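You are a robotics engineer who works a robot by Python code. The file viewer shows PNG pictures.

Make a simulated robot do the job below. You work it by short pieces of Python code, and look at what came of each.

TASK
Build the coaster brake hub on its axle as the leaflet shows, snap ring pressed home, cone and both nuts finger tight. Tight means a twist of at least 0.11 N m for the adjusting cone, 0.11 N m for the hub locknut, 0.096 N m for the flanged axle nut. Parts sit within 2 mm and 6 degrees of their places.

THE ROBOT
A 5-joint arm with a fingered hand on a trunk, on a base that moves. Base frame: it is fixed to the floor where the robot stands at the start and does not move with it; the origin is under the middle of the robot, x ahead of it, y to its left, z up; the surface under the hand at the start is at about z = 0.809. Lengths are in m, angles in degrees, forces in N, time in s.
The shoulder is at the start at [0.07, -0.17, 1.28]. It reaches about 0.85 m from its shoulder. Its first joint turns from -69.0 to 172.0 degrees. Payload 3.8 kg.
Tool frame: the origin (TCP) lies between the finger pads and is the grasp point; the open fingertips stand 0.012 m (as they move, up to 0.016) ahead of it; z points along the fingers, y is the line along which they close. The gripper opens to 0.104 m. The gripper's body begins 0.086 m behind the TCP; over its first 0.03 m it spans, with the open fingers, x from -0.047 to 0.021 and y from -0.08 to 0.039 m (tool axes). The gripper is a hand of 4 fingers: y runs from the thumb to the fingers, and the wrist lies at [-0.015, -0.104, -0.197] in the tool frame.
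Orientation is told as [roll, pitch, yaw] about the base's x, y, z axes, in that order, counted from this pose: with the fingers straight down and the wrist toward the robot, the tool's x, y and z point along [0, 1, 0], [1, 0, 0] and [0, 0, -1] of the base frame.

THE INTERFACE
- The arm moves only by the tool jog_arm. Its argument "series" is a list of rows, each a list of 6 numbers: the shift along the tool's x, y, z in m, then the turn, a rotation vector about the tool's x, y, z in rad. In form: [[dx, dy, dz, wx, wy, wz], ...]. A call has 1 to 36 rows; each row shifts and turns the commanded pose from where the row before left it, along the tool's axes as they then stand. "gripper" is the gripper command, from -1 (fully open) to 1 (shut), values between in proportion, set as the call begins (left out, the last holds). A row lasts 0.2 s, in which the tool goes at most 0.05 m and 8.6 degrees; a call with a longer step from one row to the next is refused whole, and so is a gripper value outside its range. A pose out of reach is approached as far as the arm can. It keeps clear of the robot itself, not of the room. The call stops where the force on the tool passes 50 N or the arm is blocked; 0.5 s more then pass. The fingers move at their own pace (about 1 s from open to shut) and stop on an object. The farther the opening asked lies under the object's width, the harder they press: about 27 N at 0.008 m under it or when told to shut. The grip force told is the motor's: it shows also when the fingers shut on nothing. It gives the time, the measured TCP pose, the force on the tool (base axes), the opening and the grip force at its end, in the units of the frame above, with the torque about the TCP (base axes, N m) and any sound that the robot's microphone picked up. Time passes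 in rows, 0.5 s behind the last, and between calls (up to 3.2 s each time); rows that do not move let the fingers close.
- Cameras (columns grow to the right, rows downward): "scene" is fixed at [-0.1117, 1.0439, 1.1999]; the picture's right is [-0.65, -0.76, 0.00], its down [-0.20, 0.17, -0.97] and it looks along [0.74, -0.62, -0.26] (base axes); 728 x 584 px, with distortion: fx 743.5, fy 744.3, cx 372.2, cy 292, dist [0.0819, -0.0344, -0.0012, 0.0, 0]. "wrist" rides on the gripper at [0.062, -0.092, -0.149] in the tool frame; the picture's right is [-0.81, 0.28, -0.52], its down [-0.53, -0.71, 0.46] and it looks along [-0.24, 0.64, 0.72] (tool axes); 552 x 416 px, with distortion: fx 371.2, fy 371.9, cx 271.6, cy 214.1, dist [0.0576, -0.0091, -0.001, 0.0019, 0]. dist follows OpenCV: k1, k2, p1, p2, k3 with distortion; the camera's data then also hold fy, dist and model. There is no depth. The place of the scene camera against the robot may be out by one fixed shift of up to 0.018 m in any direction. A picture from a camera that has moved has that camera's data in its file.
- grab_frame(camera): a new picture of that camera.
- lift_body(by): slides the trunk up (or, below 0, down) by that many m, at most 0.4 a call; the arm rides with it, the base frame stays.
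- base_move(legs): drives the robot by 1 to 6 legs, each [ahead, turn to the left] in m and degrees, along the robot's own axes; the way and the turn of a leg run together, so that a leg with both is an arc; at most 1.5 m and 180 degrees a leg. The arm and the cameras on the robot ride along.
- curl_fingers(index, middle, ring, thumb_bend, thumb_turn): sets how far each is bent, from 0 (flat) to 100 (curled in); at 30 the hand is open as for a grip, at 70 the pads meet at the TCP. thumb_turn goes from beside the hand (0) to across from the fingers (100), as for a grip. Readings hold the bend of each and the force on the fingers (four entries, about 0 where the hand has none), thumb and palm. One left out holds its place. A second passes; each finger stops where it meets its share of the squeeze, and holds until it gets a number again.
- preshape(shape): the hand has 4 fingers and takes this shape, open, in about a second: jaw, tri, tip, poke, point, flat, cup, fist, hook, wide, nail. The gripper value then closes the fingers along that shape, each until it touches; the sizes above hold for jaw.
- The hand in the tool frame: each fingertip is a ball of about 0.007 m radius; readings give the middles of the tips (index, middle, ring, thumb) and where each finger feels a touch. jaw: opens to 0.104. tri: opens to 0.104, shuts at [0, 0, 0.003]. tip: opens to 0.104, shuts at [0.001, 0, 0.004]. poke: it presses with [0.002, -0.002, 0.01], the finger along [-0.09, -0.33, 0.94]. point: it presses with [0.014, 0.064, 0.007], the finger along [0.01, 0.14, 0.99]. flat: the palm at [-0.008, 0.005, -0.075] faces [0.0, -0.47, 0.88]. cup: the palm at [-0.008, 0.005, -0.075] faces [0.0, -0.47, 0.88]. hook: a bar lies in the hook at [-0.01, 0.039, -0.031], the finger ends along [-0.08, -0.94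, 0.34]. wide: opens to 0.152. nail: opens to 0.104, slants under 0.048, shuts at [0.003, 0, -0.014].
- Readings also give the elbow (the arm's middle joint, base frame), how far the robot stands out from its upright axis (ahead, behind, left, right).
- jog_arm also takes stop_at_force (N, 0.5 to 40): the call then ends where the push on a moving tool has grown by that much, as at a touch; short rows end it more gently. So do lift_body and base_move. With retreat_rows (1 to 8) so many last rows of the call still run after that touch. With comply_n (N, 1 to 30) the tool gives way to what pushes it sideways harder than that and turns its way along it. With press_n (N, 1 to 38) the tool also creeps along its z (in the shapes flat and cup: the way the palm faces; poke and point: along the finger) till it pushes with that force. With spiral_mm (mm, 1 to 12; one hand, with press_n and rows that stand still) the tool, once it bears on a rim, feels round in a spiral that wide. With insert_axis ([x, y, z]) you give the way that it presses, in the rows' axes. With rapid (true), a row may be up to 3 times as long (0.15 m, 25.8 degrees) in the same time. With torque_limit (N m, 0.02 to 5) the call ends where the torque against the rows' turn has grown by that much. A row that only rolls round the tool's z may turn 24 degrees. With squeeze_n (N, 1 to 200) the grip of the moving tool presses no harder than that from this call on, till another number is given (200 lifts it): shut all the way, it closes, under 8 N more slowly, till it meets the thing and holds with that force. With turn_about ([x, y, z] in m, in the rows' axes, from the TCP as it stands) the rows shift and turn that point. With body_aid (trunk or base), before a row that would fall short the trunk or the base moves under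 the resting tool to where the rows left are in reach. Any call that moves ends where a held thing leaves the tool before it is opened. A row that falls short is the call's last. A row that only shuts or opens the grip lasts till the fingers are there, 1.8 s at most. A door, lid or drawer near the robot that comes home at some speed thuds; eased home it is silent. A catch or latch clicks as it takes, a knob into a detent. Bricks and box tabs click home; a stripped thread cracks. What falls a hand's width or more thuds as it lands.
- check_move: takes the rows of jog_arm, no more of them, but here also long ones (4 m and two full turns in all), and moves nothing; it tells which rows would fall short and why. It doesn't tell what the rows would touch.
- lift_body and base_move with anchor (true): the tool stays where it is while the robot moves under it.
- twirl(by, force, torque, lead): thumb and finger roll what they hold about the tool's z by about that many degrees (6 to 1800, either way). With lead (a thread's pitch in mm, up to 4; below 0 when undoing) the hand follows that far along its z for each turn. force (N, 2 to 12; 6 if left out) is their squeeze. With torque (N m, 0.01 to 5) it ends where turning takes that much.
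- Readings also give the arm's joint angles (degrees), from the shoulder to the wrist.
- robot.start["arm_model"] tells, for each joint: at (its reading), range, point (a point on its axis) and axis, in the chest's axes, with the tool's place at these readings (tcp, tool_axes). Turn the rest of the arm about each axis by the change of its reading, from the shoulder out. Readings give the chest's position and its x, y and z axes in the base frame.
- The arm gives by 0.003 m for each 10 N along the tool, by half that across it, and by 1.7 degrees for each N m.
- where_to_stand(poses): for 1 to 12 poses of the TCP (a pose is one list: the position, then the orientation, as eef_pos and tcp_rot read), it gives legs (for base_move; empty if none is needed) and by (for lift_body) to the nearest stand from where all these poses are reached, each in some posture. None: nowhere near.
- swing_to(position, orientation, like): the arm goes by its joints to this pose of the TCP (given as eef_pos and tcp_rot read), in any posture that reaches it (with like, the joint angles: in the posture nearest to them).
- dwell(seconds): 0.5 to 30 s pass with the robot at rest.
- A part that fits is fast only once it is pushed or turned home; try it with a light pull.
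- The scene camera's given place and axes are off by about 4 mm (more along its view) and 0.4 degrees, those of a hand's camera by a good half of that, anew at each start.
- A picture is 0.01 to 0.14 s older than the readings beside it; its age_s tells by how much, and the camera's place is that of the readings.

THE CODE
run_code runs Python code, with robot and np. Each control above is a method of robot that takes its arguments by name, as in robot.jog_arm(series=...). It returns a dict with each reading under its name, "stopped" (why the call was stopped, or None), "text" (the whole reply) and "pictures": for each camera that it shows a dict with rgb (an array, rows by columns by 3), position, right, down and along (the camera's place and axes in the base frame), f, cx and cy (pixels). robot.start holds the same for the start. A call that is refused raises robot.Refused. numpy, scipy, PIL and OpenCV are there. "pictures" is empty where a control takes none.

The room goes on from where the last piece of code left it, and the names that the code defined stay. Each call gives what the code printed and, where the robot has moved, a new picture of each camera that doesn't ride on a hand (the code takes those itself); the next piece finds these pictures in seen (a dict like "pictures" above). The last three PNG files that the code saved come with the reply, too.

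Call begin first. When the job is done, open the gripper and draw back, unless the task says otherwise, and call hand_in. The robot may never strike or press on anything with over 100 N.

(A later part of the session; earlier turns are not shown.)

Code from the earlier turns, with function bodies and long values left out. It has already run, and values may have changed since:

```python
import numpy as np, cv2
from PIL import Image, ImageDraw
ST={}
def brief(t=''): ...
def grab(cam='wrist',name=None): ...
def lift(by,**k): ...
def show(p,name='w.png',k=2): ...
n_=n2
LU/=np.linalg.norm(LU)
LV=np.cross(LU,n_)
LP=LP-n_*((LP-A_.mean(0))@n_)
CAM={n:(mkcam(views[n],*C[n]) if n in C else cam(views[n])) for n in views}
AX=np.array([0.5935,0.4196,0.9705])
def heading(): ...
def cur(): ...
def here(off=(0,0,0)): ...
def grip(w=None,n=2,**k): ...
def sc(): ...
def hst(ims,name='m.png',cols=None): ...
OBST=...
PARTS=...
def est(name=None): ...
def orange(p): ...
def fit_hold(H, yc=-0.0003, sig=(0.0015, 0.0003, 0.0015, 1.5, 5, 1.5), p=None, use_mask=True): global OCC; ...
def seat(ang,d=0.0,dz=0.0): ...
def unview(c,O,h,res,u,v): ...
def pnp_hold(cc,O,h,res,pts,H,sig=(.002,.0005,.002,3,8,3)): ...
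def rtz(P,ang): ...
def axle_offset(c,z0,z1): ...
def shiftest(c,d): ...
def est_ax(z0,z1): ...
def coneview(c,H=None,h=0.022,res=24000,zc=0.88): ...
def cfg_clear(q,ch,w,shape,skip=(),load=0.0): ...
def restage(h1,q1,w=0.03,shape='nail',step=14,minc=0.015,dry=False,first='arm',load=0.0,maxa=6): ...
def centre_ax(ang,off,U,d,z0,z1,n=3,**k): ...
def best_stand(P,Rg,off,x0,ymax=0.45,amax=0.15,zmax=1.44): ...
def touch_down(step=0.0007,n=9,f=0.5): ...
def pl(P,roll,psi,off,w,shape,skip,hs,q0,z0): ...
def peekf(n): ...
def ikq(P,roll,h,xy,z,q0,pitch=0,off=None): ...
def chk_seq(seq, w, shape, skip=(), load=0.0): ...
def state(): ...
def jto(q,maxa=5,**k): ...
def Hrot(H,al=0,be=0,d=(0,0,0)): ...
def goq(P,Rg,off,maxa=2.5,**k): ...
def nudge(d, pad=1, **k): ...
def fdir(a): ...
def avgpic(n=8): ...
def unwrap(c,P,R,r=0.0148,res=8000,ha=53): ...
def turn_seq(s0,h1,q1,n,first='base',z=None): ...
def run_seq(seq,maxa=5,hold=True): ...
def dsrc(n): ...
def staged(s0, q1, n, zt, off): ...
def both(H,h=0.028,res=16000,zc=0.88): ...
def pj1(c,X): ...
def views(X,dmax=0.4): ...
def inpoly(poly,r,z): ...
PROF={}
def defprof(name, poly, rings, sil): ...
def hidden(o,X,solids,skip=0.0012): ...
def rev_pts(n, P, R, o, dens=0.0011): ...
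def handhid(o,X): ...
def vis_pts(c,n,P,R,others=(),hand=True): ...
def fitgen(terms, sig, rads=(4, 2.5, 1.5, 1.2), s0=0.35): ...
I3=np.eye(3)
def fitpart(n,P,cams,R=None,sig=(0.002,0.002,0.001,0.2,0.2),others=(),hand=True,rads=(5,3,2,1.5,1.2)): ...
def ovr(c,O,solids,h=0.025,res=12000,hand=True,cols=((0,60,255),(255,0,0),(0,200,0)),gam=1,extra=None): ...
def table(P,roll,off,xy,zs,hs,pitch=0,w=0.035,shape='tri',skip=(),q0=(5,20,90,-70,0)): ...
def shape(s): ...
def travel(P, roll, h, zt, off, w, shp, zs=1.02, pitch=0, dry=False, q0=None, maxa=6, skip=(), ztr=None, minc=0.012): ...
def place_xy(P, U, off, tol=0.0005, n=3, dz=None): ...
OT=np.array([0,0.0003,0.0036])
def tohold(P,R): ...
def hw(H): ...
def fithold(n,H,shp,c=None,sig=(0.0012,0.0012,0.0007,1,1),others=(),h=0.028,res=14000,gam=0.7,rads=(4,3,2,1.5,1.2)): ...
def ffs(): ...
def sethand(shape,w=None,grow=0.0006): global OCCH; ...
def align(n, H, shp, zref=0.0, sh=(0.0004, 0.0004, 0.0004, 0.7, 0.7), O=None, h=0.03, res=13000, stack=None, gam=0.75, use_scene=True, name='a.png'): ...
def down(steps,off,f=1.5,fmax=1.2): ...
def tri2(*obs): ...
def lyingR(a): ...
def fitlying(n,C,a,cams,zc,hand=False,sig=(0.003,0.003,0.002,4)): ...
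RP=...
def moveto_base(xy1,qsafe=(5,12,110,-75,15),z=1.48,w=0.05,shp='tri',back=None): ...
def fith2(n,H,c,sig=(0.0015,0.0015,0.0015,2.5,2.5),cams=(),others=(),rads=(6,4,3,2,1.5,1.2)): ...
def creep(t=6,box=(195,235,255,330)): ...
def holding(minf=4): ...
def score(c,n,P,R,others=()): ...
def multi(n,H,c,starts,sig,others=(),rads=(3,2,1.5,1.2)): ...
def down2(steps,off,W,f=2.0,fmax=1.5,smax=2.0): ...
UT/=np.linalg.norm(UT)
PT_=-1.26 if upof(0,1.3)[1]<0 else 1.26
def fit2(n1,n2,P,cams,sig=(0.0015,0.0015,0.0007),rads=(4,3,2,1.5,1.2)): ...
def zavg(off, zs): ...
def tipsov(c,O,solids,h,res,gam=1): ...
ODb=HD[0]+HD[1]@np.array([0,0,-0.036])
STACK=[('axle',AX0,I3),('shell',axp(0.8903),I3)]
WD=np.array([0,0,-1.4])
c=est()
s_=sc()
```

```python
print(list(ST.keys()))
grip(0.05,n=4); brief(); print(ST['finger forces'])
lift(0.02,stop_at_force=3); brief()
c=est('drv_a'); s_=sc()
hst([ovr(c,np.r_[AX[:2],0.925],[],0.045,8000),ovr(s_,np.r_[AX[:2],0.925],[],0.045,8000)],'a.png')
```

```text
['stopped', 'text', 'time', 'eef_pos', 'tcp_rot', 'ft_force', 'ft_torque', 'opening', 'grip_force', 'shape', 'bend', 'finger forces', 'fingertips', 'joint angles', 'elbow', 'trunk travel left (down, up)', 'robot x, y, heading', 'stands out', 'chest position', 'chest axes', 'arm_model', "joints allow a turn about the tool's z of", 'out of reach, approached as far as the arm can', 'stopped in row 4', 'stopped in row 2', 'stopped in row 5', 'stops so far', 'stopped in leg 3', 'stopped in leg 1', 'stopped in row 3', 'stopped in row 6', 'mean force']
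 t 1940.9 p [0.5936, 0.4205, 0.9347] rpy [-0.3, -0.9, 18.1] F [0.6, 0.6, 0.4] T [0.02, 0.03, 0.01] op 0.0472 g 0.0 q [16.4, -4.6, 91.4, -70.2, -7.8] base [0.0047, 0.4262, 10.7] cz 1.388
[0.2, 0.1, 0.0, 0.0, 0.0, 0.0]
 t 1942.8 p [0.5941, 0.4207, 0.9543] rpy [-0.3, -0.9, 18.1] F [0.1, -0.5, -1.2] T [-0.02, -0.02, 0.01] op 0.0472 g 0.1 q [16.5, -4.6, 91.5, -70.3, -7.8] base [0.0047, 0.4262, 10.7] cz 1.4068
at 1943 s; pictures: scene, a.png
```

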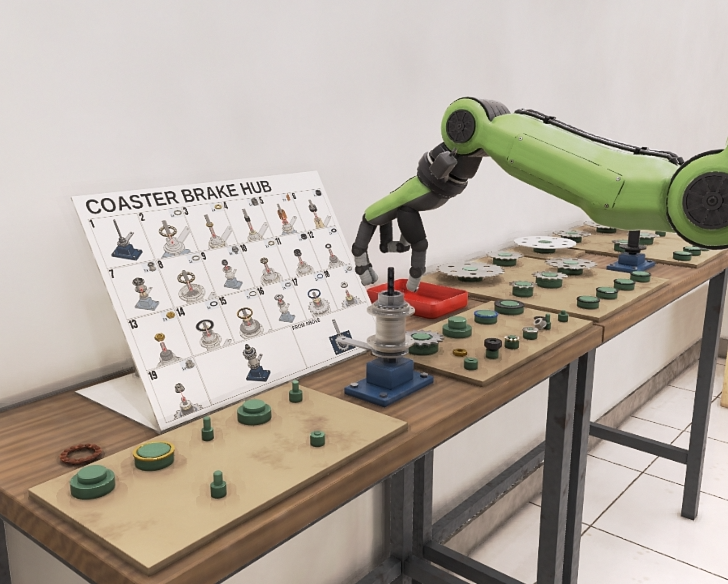

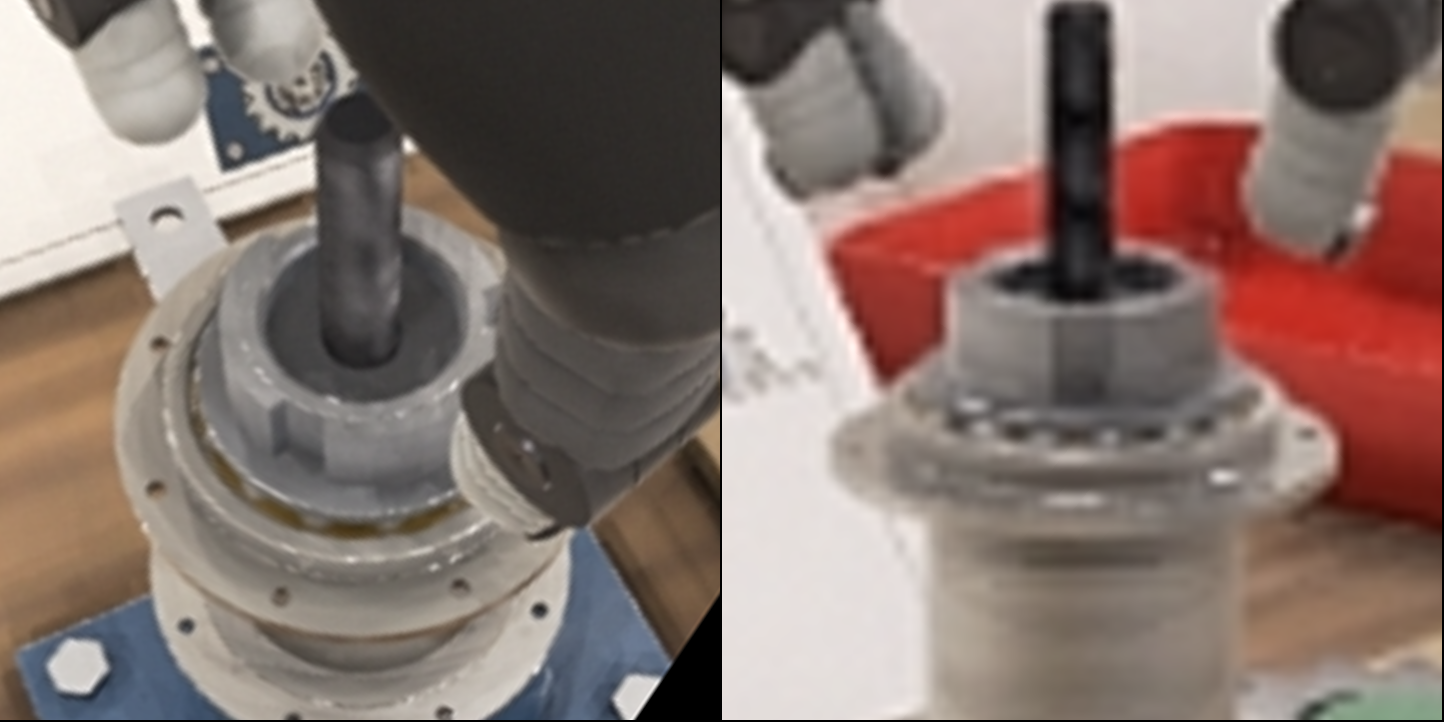

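```python
print(list(CAM.keys()))
print(LP,LU,LV,n_)
import os
print(sorted([f for f in os.listdir('.') if f.endswith('.png')]))
sethand('tri')
print(STACK)
P,R=fitpart('driver',np.r_[AX[:2],0.9345],[c],others=STACK)
print(RP)
dsrc('warp'); dsrc('views')
```

```text
['w1', 'L1', 'L2', 'L3', 'L4', 's1', 's2', 's3', 's4', 's5', 's6', 's7', 'c0', 'c1', 'c2', 'c3', 'c4', 'c5', 'c6', 'c7', 'c8', 'c9', 'S', 'd0', 'd1', 'd2', 'd3', 'd4', 'd5', 'e1', 'e2', 'e3', 'f1', 'f2', 'f3', 'g1', 'g2', 'g3', 'g4', 'g5', 'g6', 'g7', 'b1', 'b2', 'k1', 'k2', 'Bseat', 'drv1', 'drv2', 'r1', 'r2', 'r3', 'r4', 'r5', 'r6', 't1', 't2', 'sh1', 'drv_a']
[0.7947 0.7287 1.0433] [ 0.1706 -0.9853  0.    ] [-0.4921 -0.0852 -0.8664] [-0.8537 -0.1478  0.4994]
['a.png', 'b.png', 'c.png', 'leaf.png', 'm.png', 'r.png', 'r1.png', 'r2.png', 's1.png', 's2.png', 's3.png', 'w.png']
[('axle', array([0.5935, 0.4196, 0.    ]), array([[1., 0., 0.],
       [0., 1., 0.],
       [0., 0., 1.]])), ('shell', array([0.5935, 0.4196, 0.8903]), array([[1., 0., 0.],
       [0., 1., 0.],
       [0., 0., 1.]]))]
driver [0.5927 0.4195 0.9363] d [-0.8 -0.1  1.8] sd [0.29 0.07 0.49] tilt [-0.  -0.1]
{'silver': array([0.5937, 0.1195, 0.824 ]), 'scage': array([0.5833, 0.1778, 0.8249]), 'acone': array([0.5715, 0.2353, 0.8342]), 'locknut': array([0.6101, 0.2646, 0.8152]), 'snap': array([0.6965, 0.1098, 0.8263]), 'cap': array([0.7118, 0.0308, 0.8248]), 'bwasher': array([0.6475, 0.0242, 0.81  ]), 'fnut': array([0.6103, 0.0804, 0.8282]), 'fpeg': array([0.6046, 0.0615, 0.8338]), 'lpeg': array([0.56  , 0.2941, 0.8239]), 'sprocket': array([0.6629, 0.2955, 0.8307]), 'speg': array([0.6801, 0.1977, 0.8355])}
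warp : np arange hu neg hu 1 res / () =>us; np arange ('v1', 'v0') -1 res / () =>vs; np meshgrid ('us', 'vs') () =>('U', 'V'); ('O', 'U') (Ellipsis, None) [] eu * + V (Ellipsis, None) [] ev * + =>X; pj c np array c position [] () Rc c () X () astype np float32 () =>uv; cv2 remap c rgb [] uv (Ellipsis, 0) [] uv (Ellipsis, 1) [] cv2 INTER_CUBIC () ret
views : =>out; CAM items () =>('k', 'c'); k S bool(==) ? np array X () np array c position [] () - =>d; d np array c along [] () @ 0.7 np linalg norm d () * bool(<) ? pj1 ('c', 'X') () =>uv; 25 uv 0 [] bool(<) ? 527 bool(<) ? ; 25 uv 1 [] bool(<) ? 391 bool(<) ? ; np linalg norm d () dmax bool(<) ? out append round np linalg norm d () 3 () k np round uv () tolist () () ; ; sorted out () ret
at 1943 s; pictures: none, as the robot has not moved
```

View leaf.png

```text
The path leaf.png is not an absolute path, it should start with `/`. Maybe you meant /leaf.png?
```

```python
import os
print(os.getcwd())
ims=[]
for k in ['L1','L2','L3','L4']:
    ims.append(np.array(Image.fromarray(CAM[k]['rgb']).resize((920,693),Image.BICUBIC)))
hst(ims,'a.png',cols=2)
Image.open('leaf.png').save('b.png')
```

```text
/workdir/runs/start0
at 1943 s; pictures: a.png, b.png
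```

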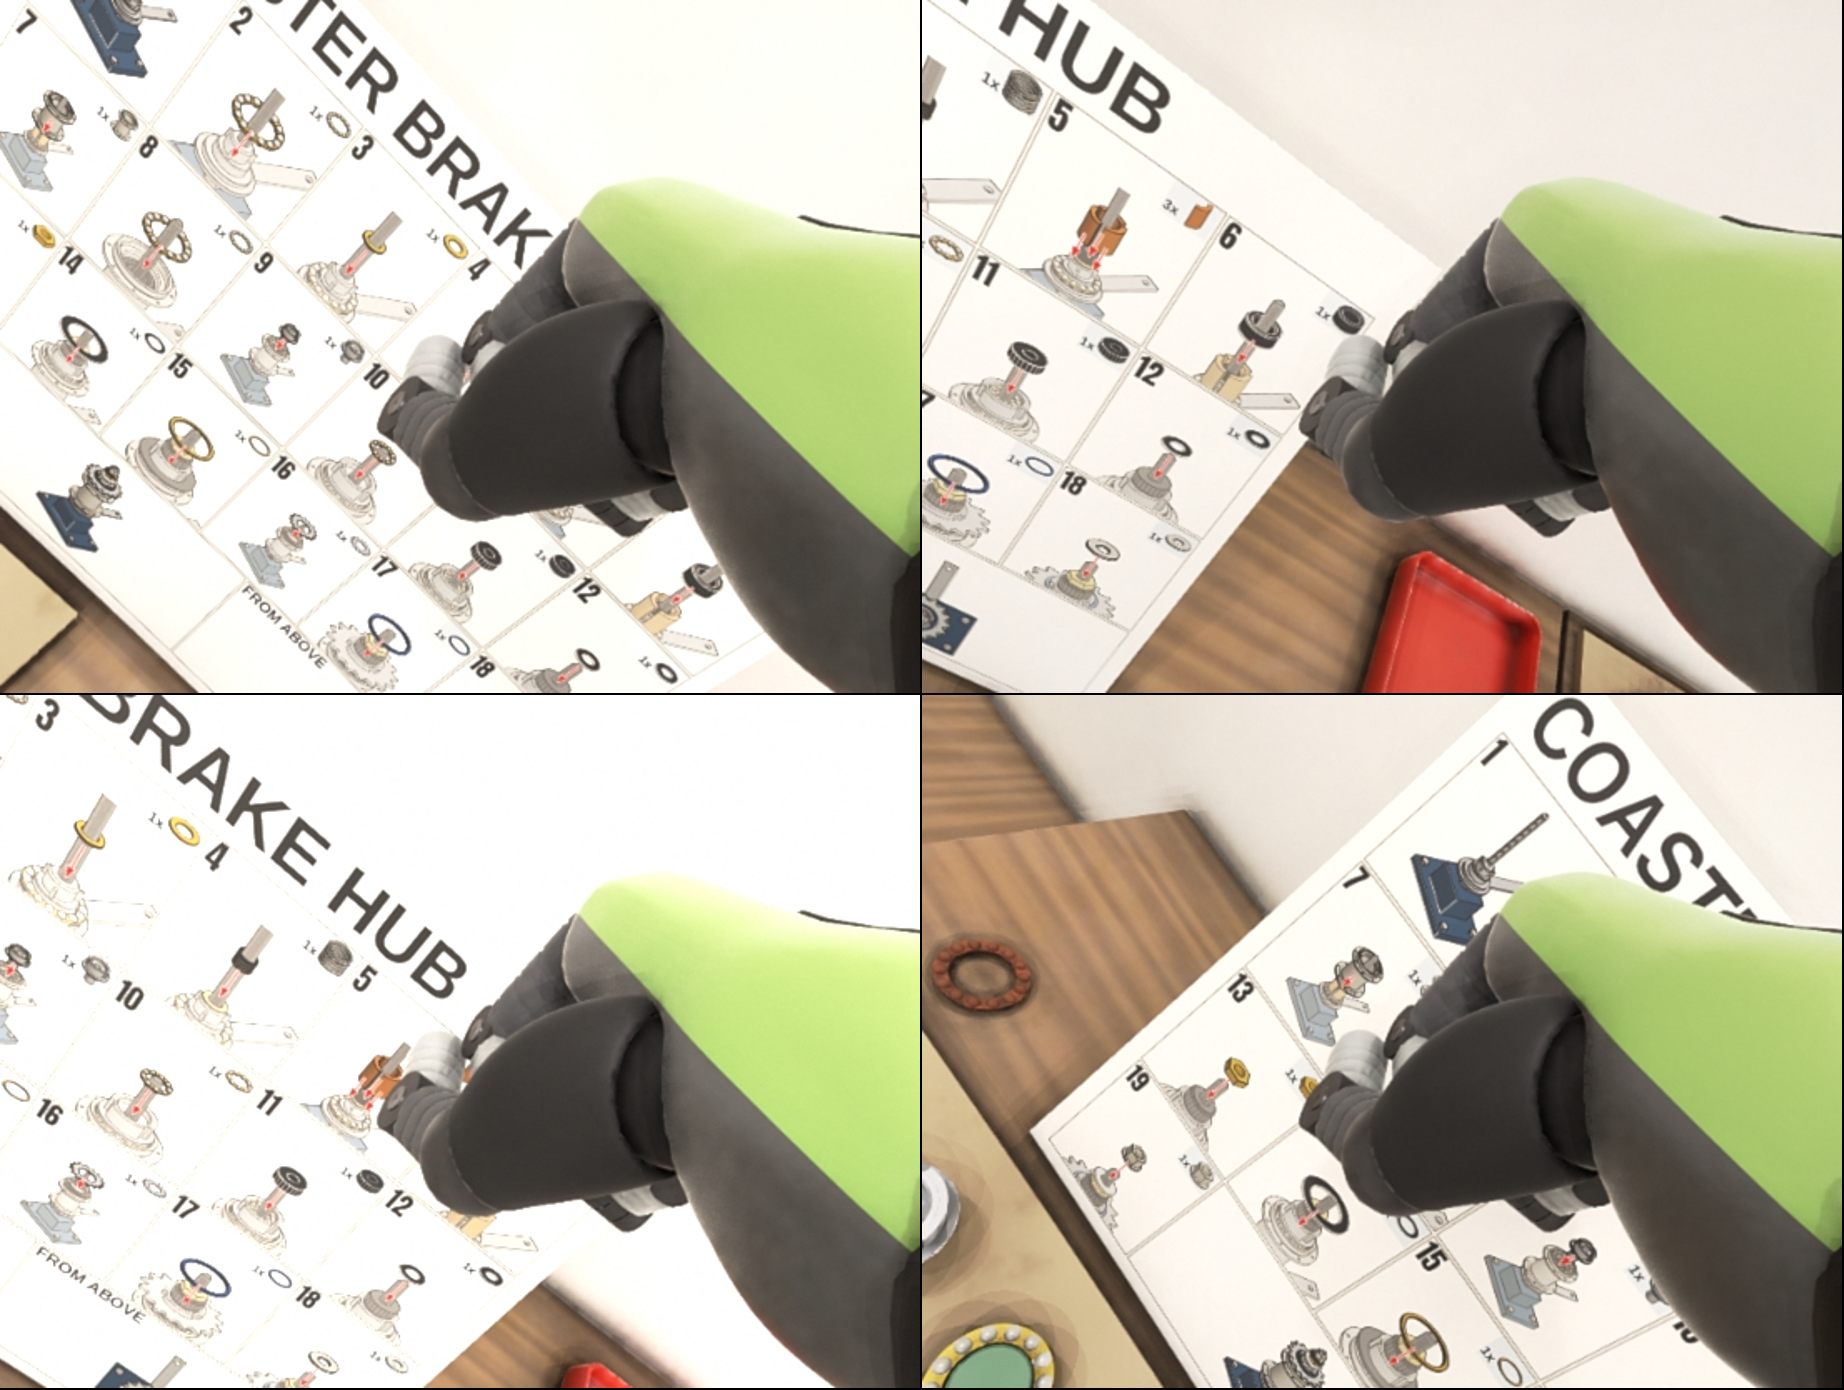

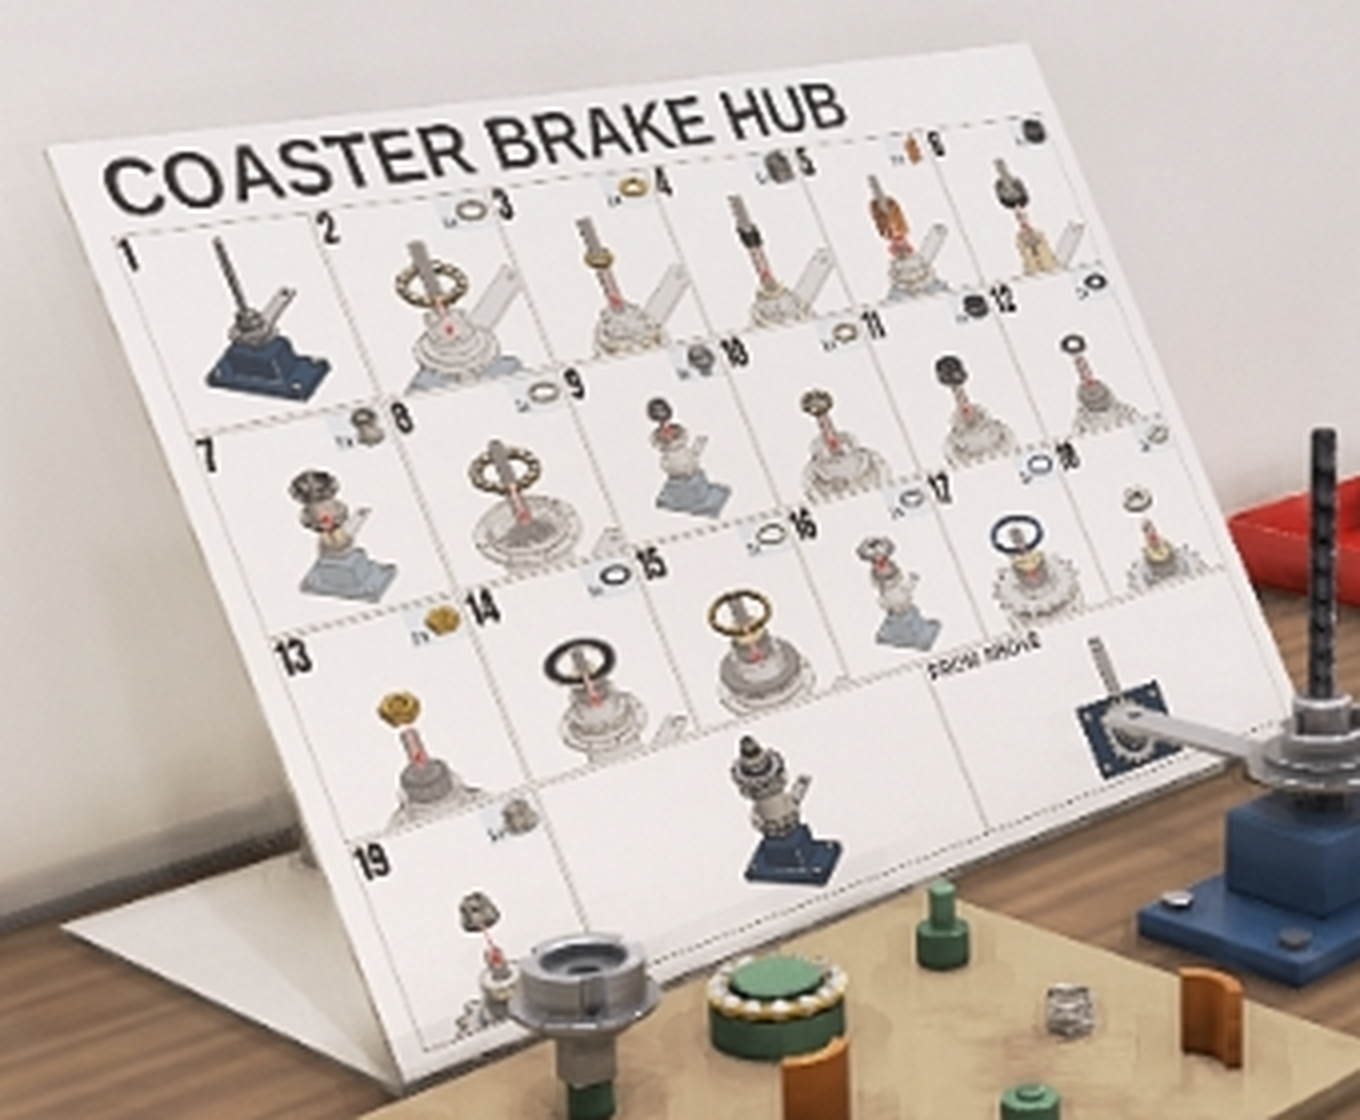

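```python
lift(0.045,stop_at_force=3); brief()
c2=est('drv_b')
STACK.append(('driver',np.r_[AX[:2],0.935],I3))
P,R=fitpart('driver',np.r_[AX[:2],0.935],[CAM['drv_a'],c2],others=STACK[:2])
P,R=fitpart('shell',np.r_[AX[:2],0.8903],[CAM['drv_a'],c2],others=[STACK[0],STACK[2]])
for n in ['scage','acone','locknut']:
    print(n,views(RP[n]))
ims=[]
for n in ['scage','acone','locknut']:
    for d,k,uv in views(RP[n])[:4]:
        ims.append(ovr(CAM[k],RP[n],[],0.028,8000))
hst(ims,'a.png',cols=4)
print(PROF['cage'],PROF['cagepeg'],PROF['driver'])
```

```text
t 1946.0 p [0.5931, 0.421, 0.9994] rpy [-0.3, -0.9, 18.1] F [0.2, 0.2, 0.1] T [-0.03, 0.02, -0.01] op 0.0472 g 0.1 q [16.5, -4.6, 91.7, -70.6, -7.8] base [0.0047, 0.4262, 10.7] cz 1.4501
driver [0.5928 0.4195 0.9362] d [-0.7 -0.1  1.2] sd [0.2  0.05 0.37] tilt [-0.  -0.1]
shell [0.5933 0.4198 0.8917] d [-0.2  0.2  1.4] sd [0.11 0.04 0.28] tilt [-0.1  0.1]
scage [(np.float64(0.257), 'r5', [235.0, 241.0]), (np.float64(0.264), 'c1', [147.0, 354.0]), (np.float64(0.297), 't2', [176.0, 287.0]), (np.float64(0.379), 'c2', [127.0, 345.0]), (np.float64(0.379), 's4', [160.0, 376.0])]
acone [(np.float64(0.229), 'r5', [150.0, 242.0]), (np.float64(0.25), 'c1', [47.0, 327.0]), (np.float64(0.276), 't2', [90.0, 300.0]), (np.float64(0.361), 's4', [96.0, 355.0]), (np.float64(0.362), 'f1', [219.0, 383.0]), (np.float64(0.365), 'c2', [57.0, 326.0])]
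locknut [(np.float64(0.262), 'r5', [98.0, 196.0]), (np.float64(0.263), 'f2', [278.0, 348.0]), (np.float64(0.282), 'c1', [41.0, 258.0]), (np.float64(0.299), 'd2', [478.0, 192.0]), (np.float64(0.307), 't2', [44.0, 256.0]), (np.float64(0.308), 'k2', [105.0, 329.0]), (np.float64(0.379), 'd1', [475.0, 282.0]), (np.float64(0.382), 'f1', [198.0, 332.0]), (np.float64(0.384), 'c9', [170.0, 379.0]), (np.float64(0.389), 's4', [91.0, 303.0]), (np.float64(0.39), 'c5', [97.0, 390.0]), (np.float64(0.397), 'c2', [51.0, 277.0])]
{'poly': array([[ 0.0148, -0.0011],
       [ 0.0207, -0.0011],
       [ 0.0207,  0.0011],
       [ 0.0148,  0.0011]]), 'rings': array([[ 0.0207,  0.0011],
       [ 0.0207, -0.0011],
       [ 0.0148,  0.0011]]), 'sil': array([], shape=(0, 4), dtype=float64)} {'poly': array([[ 0.    , -0.016 ],
       [ 0.02  , -0.016 ],
       [ 0.02  , -0.0032],
       [ 0.0135, -0.0032],
       [ 0.0135,  0.003 ],
       [ 0.    ,  0.003 ]]), 'rings': array([[ 0.02  , -0.016 ],
       [ 0.0133,  0.0028]]), 'sil': array([[ 0.02 , -0.015,  0.02 , -0.004]])} {'poly': array([[ 0.0048, -0.036 ],
       [ 0.0078, -0.036 ],
       [ 0.0083, -0.035 ],
       [ 0.0083, -0.019 ],
       [ 0.014 , -0.0175],
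       [ 0.017 , -0.014 ],
       [ 0.0209, -0.013 ],
       [ 0.0209, -0.0115],
       [ 0.0172, -0.0115],
       [ 0.0172,  0.    ],
       [ 0.0123,  0.    ],
       [ 0.0117, -0.0006],
       [ 0.0117, -0.004 ],
       [ 0.0048, -0.0055]]), 'rings': array([[ 0.0172,  0.    ],
       [ 0.0118, -0.0005],
       [ 0.0209, -0.0118],
       [ 0.0048, -0.0055],
       [ 0.0081, -0.0357]]), 'sil': array([[ 0.0083, -0.02  ,  0.0083, -0.035 ],
       [ 0.0172, -0.001 ,  0.0172, -0.011 ]])}
at 1946 s; pictures: scene, a.png
```

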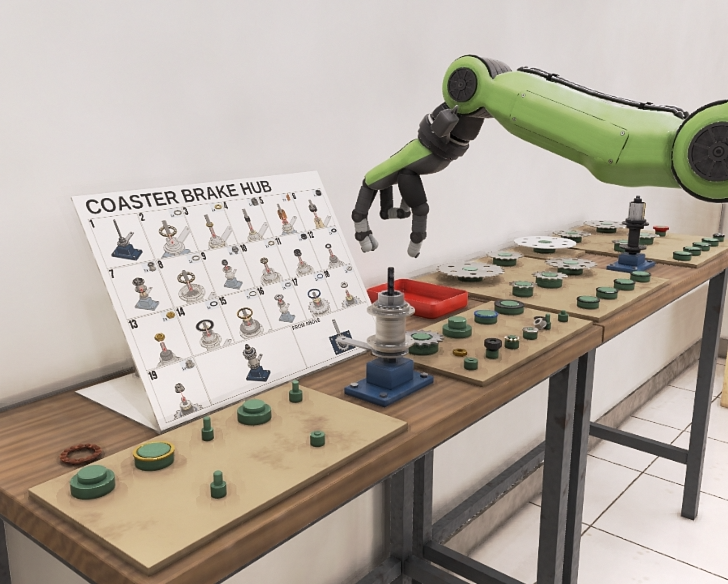

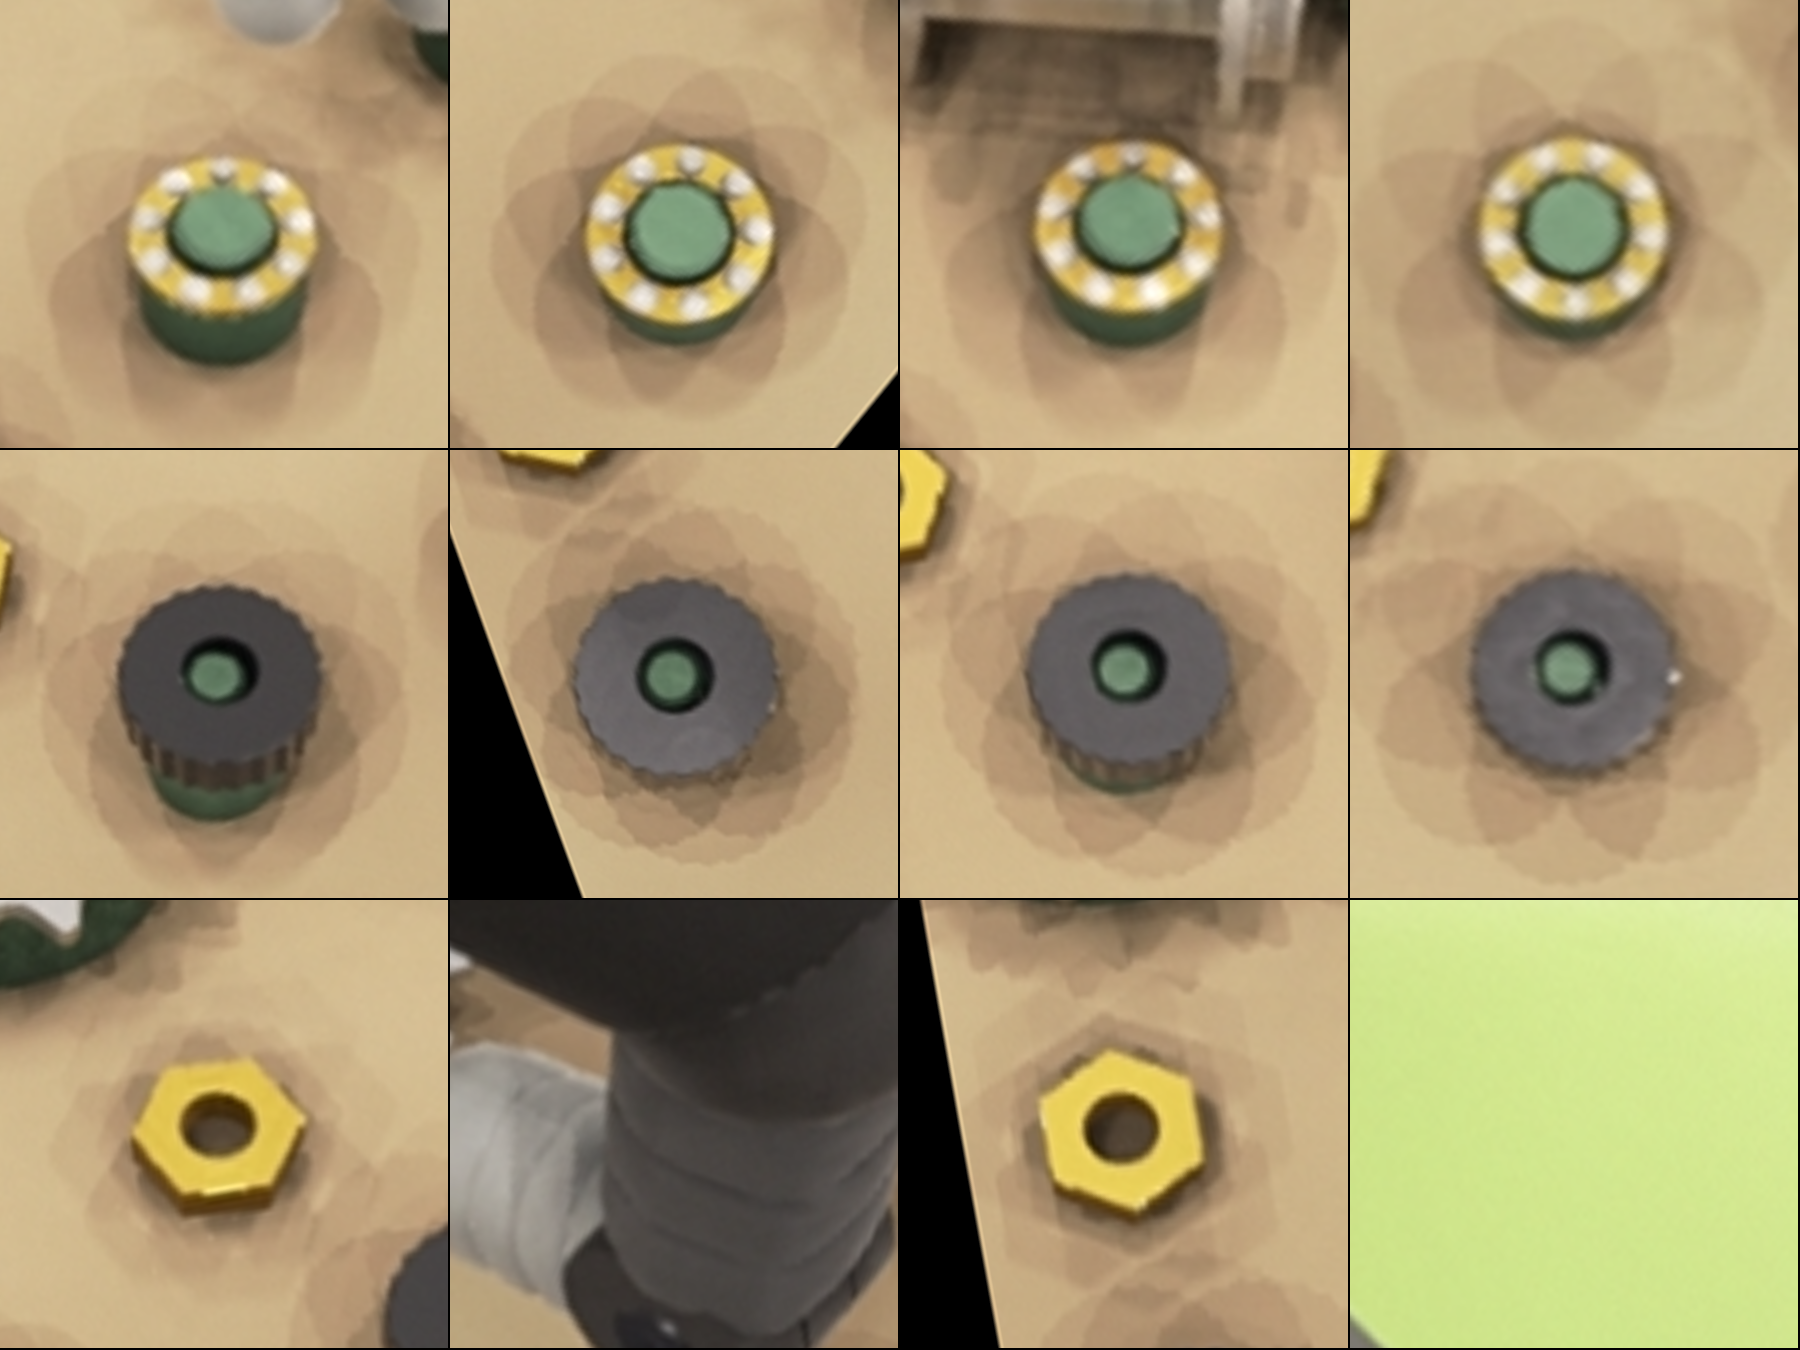

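```python
dsrc('table'); dsrc('sethand'); dsrc('align')
print(ST['fingertips'],PT_,UT)
print(PARTS)
print(OBST)
```

```text
table : zs =>z; np array q0 float () =>q; hs =>h; chat ('h', 'xy') z () =>ch; ik np array P float () upof ('roll', 'pitch') () np array off () ('q', 'ch') () =>q1; =>e; =>R; e 0.001 bool(<) ? q1 =>q; fk_world ('q', 'ch') () =>p; =>R; print z %.2f h %d psi %.0f ('z', 'h') yawof R () % np round q () tolist () m %.0f np minimum q LO - HI q - () min () % clear ('q', 'ch') () handclear p R w PARTS ('shape', 'skip') () None 2 () ; ; ;
sethand : cur () =>('t', 'R'); w ? ST opening [] w =>w; =>S_; handcaps ('w', 'shape') () =>('n', 'a'); =>('b', 'r'); n thumb2 bool(==) ? np array a () (-0.004, 0, 0) + =>a; 0.016 =>r; np linspace 0 1 8 () =>('s', 'S_'); append np r_ ('t', 'R') np array a () np array b () np array a () - s * + @ + ('r', 'grow') + [] () ; ; ; np array S_ ()
align : stack ? STACK stack est () =>c; sc () =>s_; sethand shp () ; hw H () c n [] 12 bool(>=) ? 0.0003 0.0008 =>se; np r_ sh None 3 np radians sh 3 None () ('se', 'se') se [] =>sig; P R n <code> P R n <code> =>ps; stack <code> c pw sw True range len stack () () =>i; c i sw <code> i pw sw <code> True ; =>i; + =>terms; use_scene ? terms append s_ ps stack <code> True () ; fitgen terms sig (3, 2, 1.5, 1.2) () =>x; =>C; pw x () =>_; =>Pp; =>Rp; Pp x 5 8 + Rp None None 2 [] zref * + =>Q; Q None 2 AX None 2 - =>e; print n c n [] off np round e 1000.0 * 2 () z round Q 2 [] 4 () dhold np round x None 3 1000.0 * 1 () cam np round x 5 8 1000.0 * 1 () axis np round np degrees Rp None 2 2 [] () 1 () () ; O ? Q O =>O; name ? hst ovr ('c', 'O') pw x () sw x () + ('h', 'res') ((0, 90, 255), (255, 0, 0)) gam ('cols', 'gam') () ovr ('s_', 'O') ps x () stack =>a; =>b; =>d; a b SCB + d ; =>d; =>b; =>a; + ('h',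 'res') ((0, 90, 255), (255, 0, 0)) gam ('cols', 'gam') () name () ; LAST update ('c', 's_') tohold Pp Rp () Q ('c', 's', 'H', 'Q') () ; e ret ; =>i; ; =>d; =>b; =>a;
[[0.0092, 0.0321, 0.0038], [-0.0088, 0.0322, 0.0044], [-0.0244, -0.0065, -0.0562], [-0.0007, -0.0331, 0.0027]] -1.26 [ 0.      0.022  -0.9998]
{'peg2': (0.6117, 0.6212, 0.015, 0.829), 'spacer': (0.5864, 0.7584, 0.021, 0.826), 'driver': (0.5996, 0.6904, 0.007, 0.836), 'pegc': (0.4823, 0.7395, 0.007, 0.836), 'pegs': (0.622, 0.552, 0.0035, 0.836), 'pegw': (0.513, 0.597, 0.009, 0.826), 'axle': (np.float64(0.5935), np.float64(0.4196), 0.0045, np.float64(0.9705)), 'cone': (np.float64(0.5935), np.float64(0.4196), 0.025, 0.868), 'sprocket': (np.float64(0.6629361529459531), np.float64(0.295545884480724), 0.037, 0.831), 'block': (np.float64(0.5935), np.float64(0.4196), 0.033, 0.842), 'plate': (np.float64(0.5935), np.float64(0.4196), 0.062, 0.816), 'pegs_b': (0.622, 0.552, 0.0075, 0.824), 'peg2_b': (0.6117, 0.6212, 0.021, 0.823), 'silver': (np.float64(0.5937223323750989), np.float64(0.11950051616128603), 0.0115, 0.827), 'scage': (np.float64(0.5833104428709878), np.float64(0.17776320361777195), 0.012, 0.829), 'acone': (np.float64(0.5714802342813852), np.float64(0.23532633970140543), 0.013, 0.835), 'locknut': (np.float64(0.6101380046458844), np.float64(0.26462125242302864), 0.0105, 0.816), 'snap': (np.float64(0.6964775561163604), np.float64(0.10982103394667682), 0.02, 0.827), 'cap': (np.float64(0.7117884706896006), np.float64(0.030829156776108212), 0.027, 0.826), 'fnut': (np.float64(0.6102883029927062), np.float64(0.08039046834292761), 0.012, 0.831), 'fpeg': (np.float64(0.6046300710139634), np.float64(0.0614705081796282), 0.006, 0.835), 'lpeg': (np.float64(0.5600173247902355), np.float64(0.2940742499598456), 0.01, 0.826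), 'speg': (np.float64(0.6801064913859233), np.float64(0.19769406787148183), 0.0145, 0.836), 'speg_b': (np.float64(0.6801064913859233), np.float64(0.19769406787148183), 0.023, 0.823), 'hub': (np.float64(0.5935), np.float64(0.4196), 0.032, 0.919), 'cpeg1': (0.5728, 0.8279, 0.02, 0.829)}
{'cone': ([0.5935, 0.4196, 0.81], [0.5935, 0.4196, 0.85], 0.04), 'hub': ([np.float64(0.5935), np.float64(0.4196), 0.86], [np.float64(0.5935), np.float64(0.4196), 0.9], 0.035)}
at 1946 s; pictures: none, as the robot has not moved
```

```python
defprof('scage',[[7,-0.8],[11.7,-0.8],[11.7,0.8],[7,0.8]],[[11.7,0.8],[11.7,-0.8],[7,0.8]],[])
defprof('scagepeg',[[0,-15],[11,-15],[11,-2.2],[6.1,-2.2],[6.1,2],[0,2]],[[11,-15],[6,1.9]],[[11,-14,11,-3]])
PARTS['hub2']=(AX[0],AX[1],0.0175,0.936)
Pc=np.r_[RP['scage'][:2],0.845]
table(Pc,0,OT,(0.005,0.426),[1.33,1.38,1.43],[-15,-5,5,10],PT_,0.04,'tri',skip=('scage',))
```

```text
z 1.33 h -15 psi -6 [24.0, -6.0, 74.0, -60.0, -9.0] m 17 (0.097, 'wrist-table') [(33.8, 'middle0', 'silver'), (37.1, 'thumb0', 'acone')]
z 1.33 h -5 psi -11 [18.0, 4.0, 83.0, -63.0, 7.0] m 27 (0.097, 'wrist-table') [(31.2, 'middle0', 'silver'), (34.4, 'thumb0', 'acone')]
z 1.33 h 5 psi -18 [12.0, 15.0, 90.0, -66.0, 25.0] m 38 (0.097, 'wrist-table') [(28.4, 'middle0', 'silver'), (31.3, 'thumb0', 'acone')]
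z 1.33 h 10 psi -22 [8.0, 21.0, 93.0, -68.0, 36.0] m 44 (0.097, 'wrist-table') [(26.9, 'middle0', 'silver'), (29.4, 'thumb0', 'acone')]
z 1.38 h -15 psi -6 [24.0, -6.0, 63.0, -50.0, -8.0] m 17 (0.097, 'wrist-table') [(33.5, 'middle0', 'silver'), (36.8, 'thumb0', 'acone')]
z 1.38 h -5 psi -11 [18.0, 4.0, 73.0, -53.0, 6.0] m 27 (0.097, 'wrist-table') [(31.5, 'middle0', 'silver'), (34.6, 'thumb0', 'acone')]
z 1.38 h 5 psi -16 [11.0, 14.0, 80.0, -56.0, 23.0] m 37 (0.097, 'wrist-table') [(29.3, 'middle0', 'silver'), (32.2, 'thumb0', 'acone')]
z 1.38 h 10 psi -19 [7.0, 20.0, 83.0, -57.0, 33.0] m 43 (0.097, 'wrist-table') [(28.1, 'middle0', 'silver'), (30.8, 'thumb0', 'acone')]
z 1.43 h -15 psi -7 [27.0, -5.0, 48.0, -38.0, -7.0] m 18 (0.097, 'wrist-table') [(33.2, 'middle0', 'silver'), (36.5, 'thumb0', 'acone')]
z 1.43 h -5 psi -11 [20.0, 4.0, 60.0, -42.0, 5.0] m 27 (0.097, 'wrist-table') [(31.7, 'middle0', 'silver'), (34.9, 'thumb0', 'acone')]
z 1.43 h 5 psi -14 [13.0, 13.0, 68.0, -45.0, 21.0] m 36 (0.097, 'wrist-table') [(30.0, 'middle0', 'silver'), (33.0, 'thumb0', 'acone')]
z 1.43 h 10 psi -17 [9.0, 18.0, 71.0, -46.0, 29.0] m 41 (0.097, 'wrist-table') [(29.1, 'middle0', 'silver'), (32.1, 'thumb0', 'acone')]
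at 1946 s; pictures: none, as the robot has not moved
```

```python
grip(0.04,n=3)
Pc=np.r_[RP['scage'][:2],0.85]
travel(Pc,0,heading(),1.385,OT,0.04,'tri',zs=1.0,pitch=PT_)
c=place_xy(Pc,UT,OT); print(c['n'],here(OT))
sethand('tri')
Psc=fit2('scage','scagepeg',RP['scage'],[c])
Psc2=fit2('scage','scagepeg',RP['scage'],[c,CAM['r5'],CAM['c1'],CAM['t2']])
hst([tipsov(c,Psc,[('scage',Psc,I3),('scagepeg',Psc,I3)],0.04,10000)],'a.png')
```

```text
travel (0.0432, (43.2, 'index0', 'axle'), (0.148, 'wrist-axle'), [0.593, 0.388, 1.019]) 0.949 psi -19.5 q [7.0, 20.0, 84.0, -58.0, 34.0] end (0.018, (18.0, 'thumb0', 'scage'), (0.102, 'wrist-table'))
 t 1955.2 p [0.5815, 0.1778, 0.8546] rpy [0.1, -1.1, -19.7] F [-1.0, -0.2, 0.7] T [-0.02, -0.02, 0.01] op 0.0396 g 0.0 q [6.6, 20.3, 83.9, -57.9, 34.0] base [0.0047, 0.4262, 10.7] cz 1.3853
0 [0.5834 0.1778 0.849 ]
scage [0.5834 0.1773 0.824 ] [ 0.1 -0.5 -0.9]
scage [0.5837 0.1769 0.8232] [ 0.4 -0.8 -1.6]
at 1956 s; pictures: scene, a.png
```

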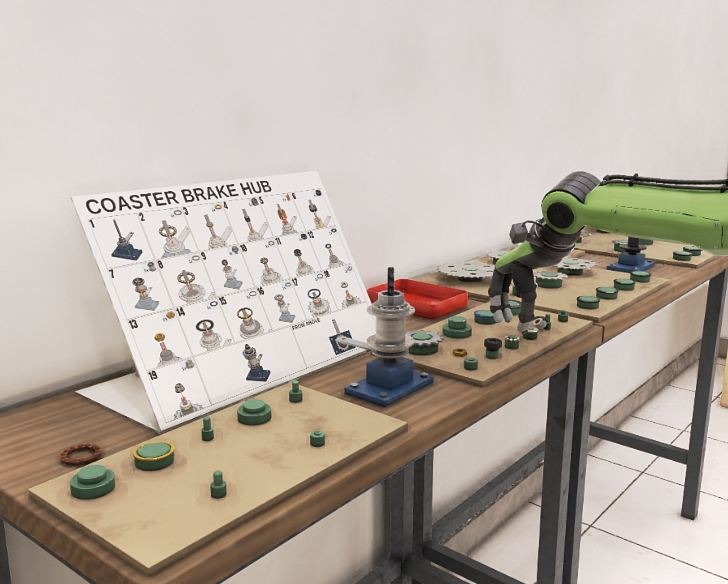

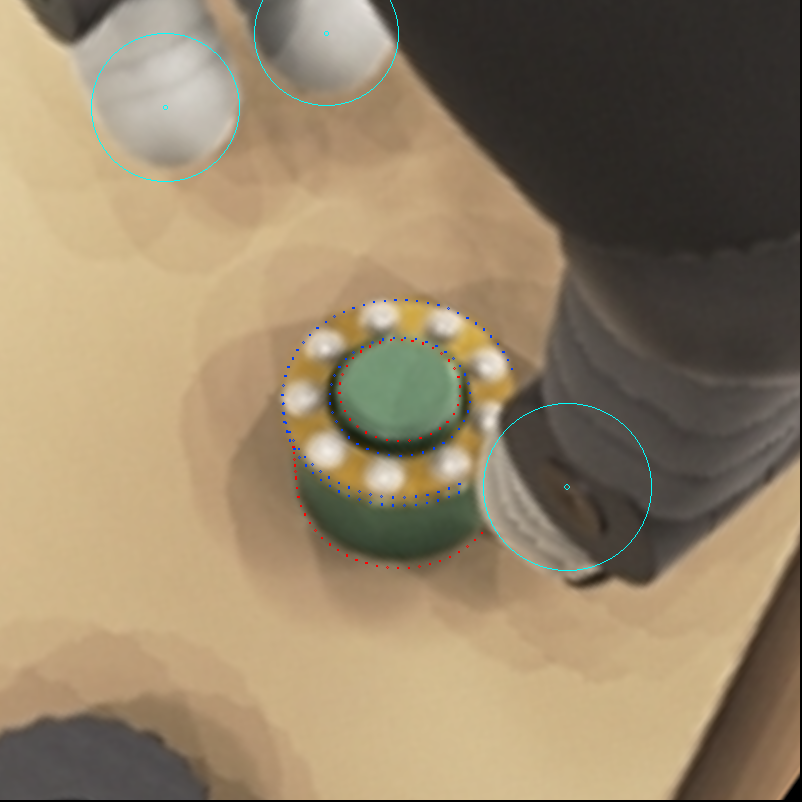

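```python
defprof('scagepeg',[[0,-13.8],[10.8,-13.8],[10.8,-2.0],[6.1,-2.0],[6.1,2],[0,2]],[[10.8,-13.8],[6,1.9]],[[10.8,-13,10.8,-3]])
Psc=fit2('scage','scagepeg',Psc2,[c,CAM['r5'],CAM['c1'],CAM['t2']])
Psc=fit2('scage','scagepeg',Psc,[c],sig=(0.002,0.002,0.0003))
c=place_xy(np.r_[Psc[:2],0.85],UT,OT)
m=zavg(OT,[0.006,0.005,0.004,0.003])
c=est(); sethand('tri')
Psc=fit2('scage','scagepeg',Psc,[c],sig=(0.002,0.002,0.0003)); print(here(OT))
hst([tipsov(c,Psc,[('scage',Psc,I3),('scagepeg',Psc,I3)],0.04,10000)],'a.png')
```

```text
scage [0.5837 0.1771 0.8233] [0.  0.2 0. ]
scage [0.5838 0.1771 0.8233] [ 0.1 -0.   0. ]
avg [0.5833 0.1768 0.8304] [0.4 0.5 0.7]
scage [0.5818 0.1779 0.8233] [-2.   0.8  0. ]
[0.5829 0.1766 0.8297]
at 1962 s; pictures: scene, a.png
```

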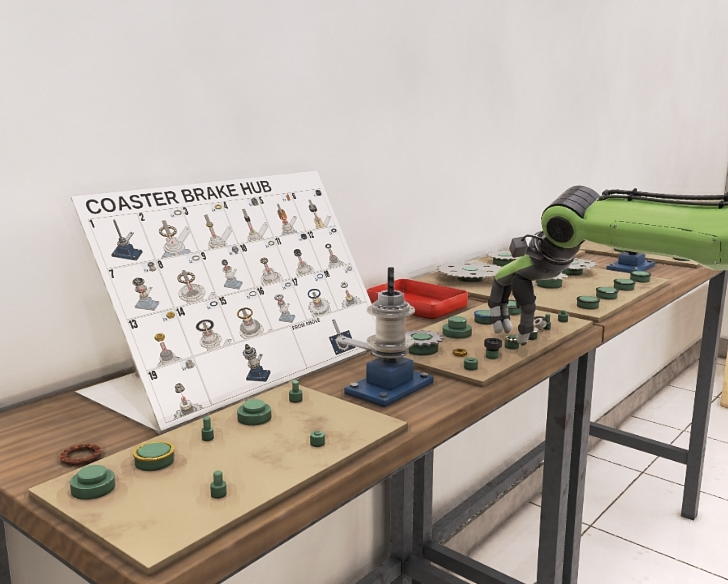

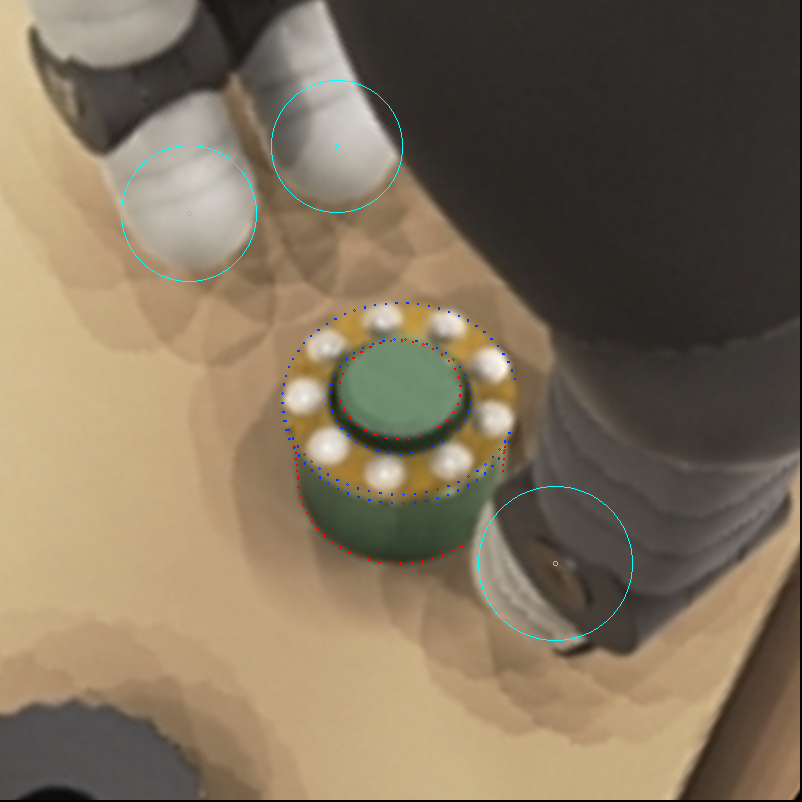

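```python
m=zavg(OT,[0.004,0.003])
grip(0.031,n=3)
c=est(); sethand('tri'); print(ST['fingertips'])
Psc_=fit2('scage','scagepeg',Psc,[c],sig=(0.002,0.002,0.002)); print(here(OT))
t,Rt=cur(); print(np.round(t+np.array(ST['fingertips'])@Rt.T,4))
a=tipsov(c,Psc_,[('scage',Psc_,I3),('scagepeg',Psc_,I3)],0.04,10000)
s_=sc()
hst([a,ovr(s_,Psc_,[],0.04,10000)],'a.png')
```

```text
avg [0.5838 0.1772 0.8235] [0.2 0.5 0.6]
[[0.0085, 0.022, 0.0034], [-0.0088, 0.0223, 0.0036], [-0.0256, -0.0071, -0.0552], [0.0006, -0.0243, 0.0026]]
scage [0.5826 0.1782 0.8243] [0.8 0.3 1. ]
[0.584  0.1777 0.8238]
[[0.6073 0.1786 0.8246]
 [0.6019 0.1621 0.8244]
 [0.5672 0.1563 0.8824]
 [0.561  0.1863 0.8242]]
at 1965 s; pictures: scene, a.png
```

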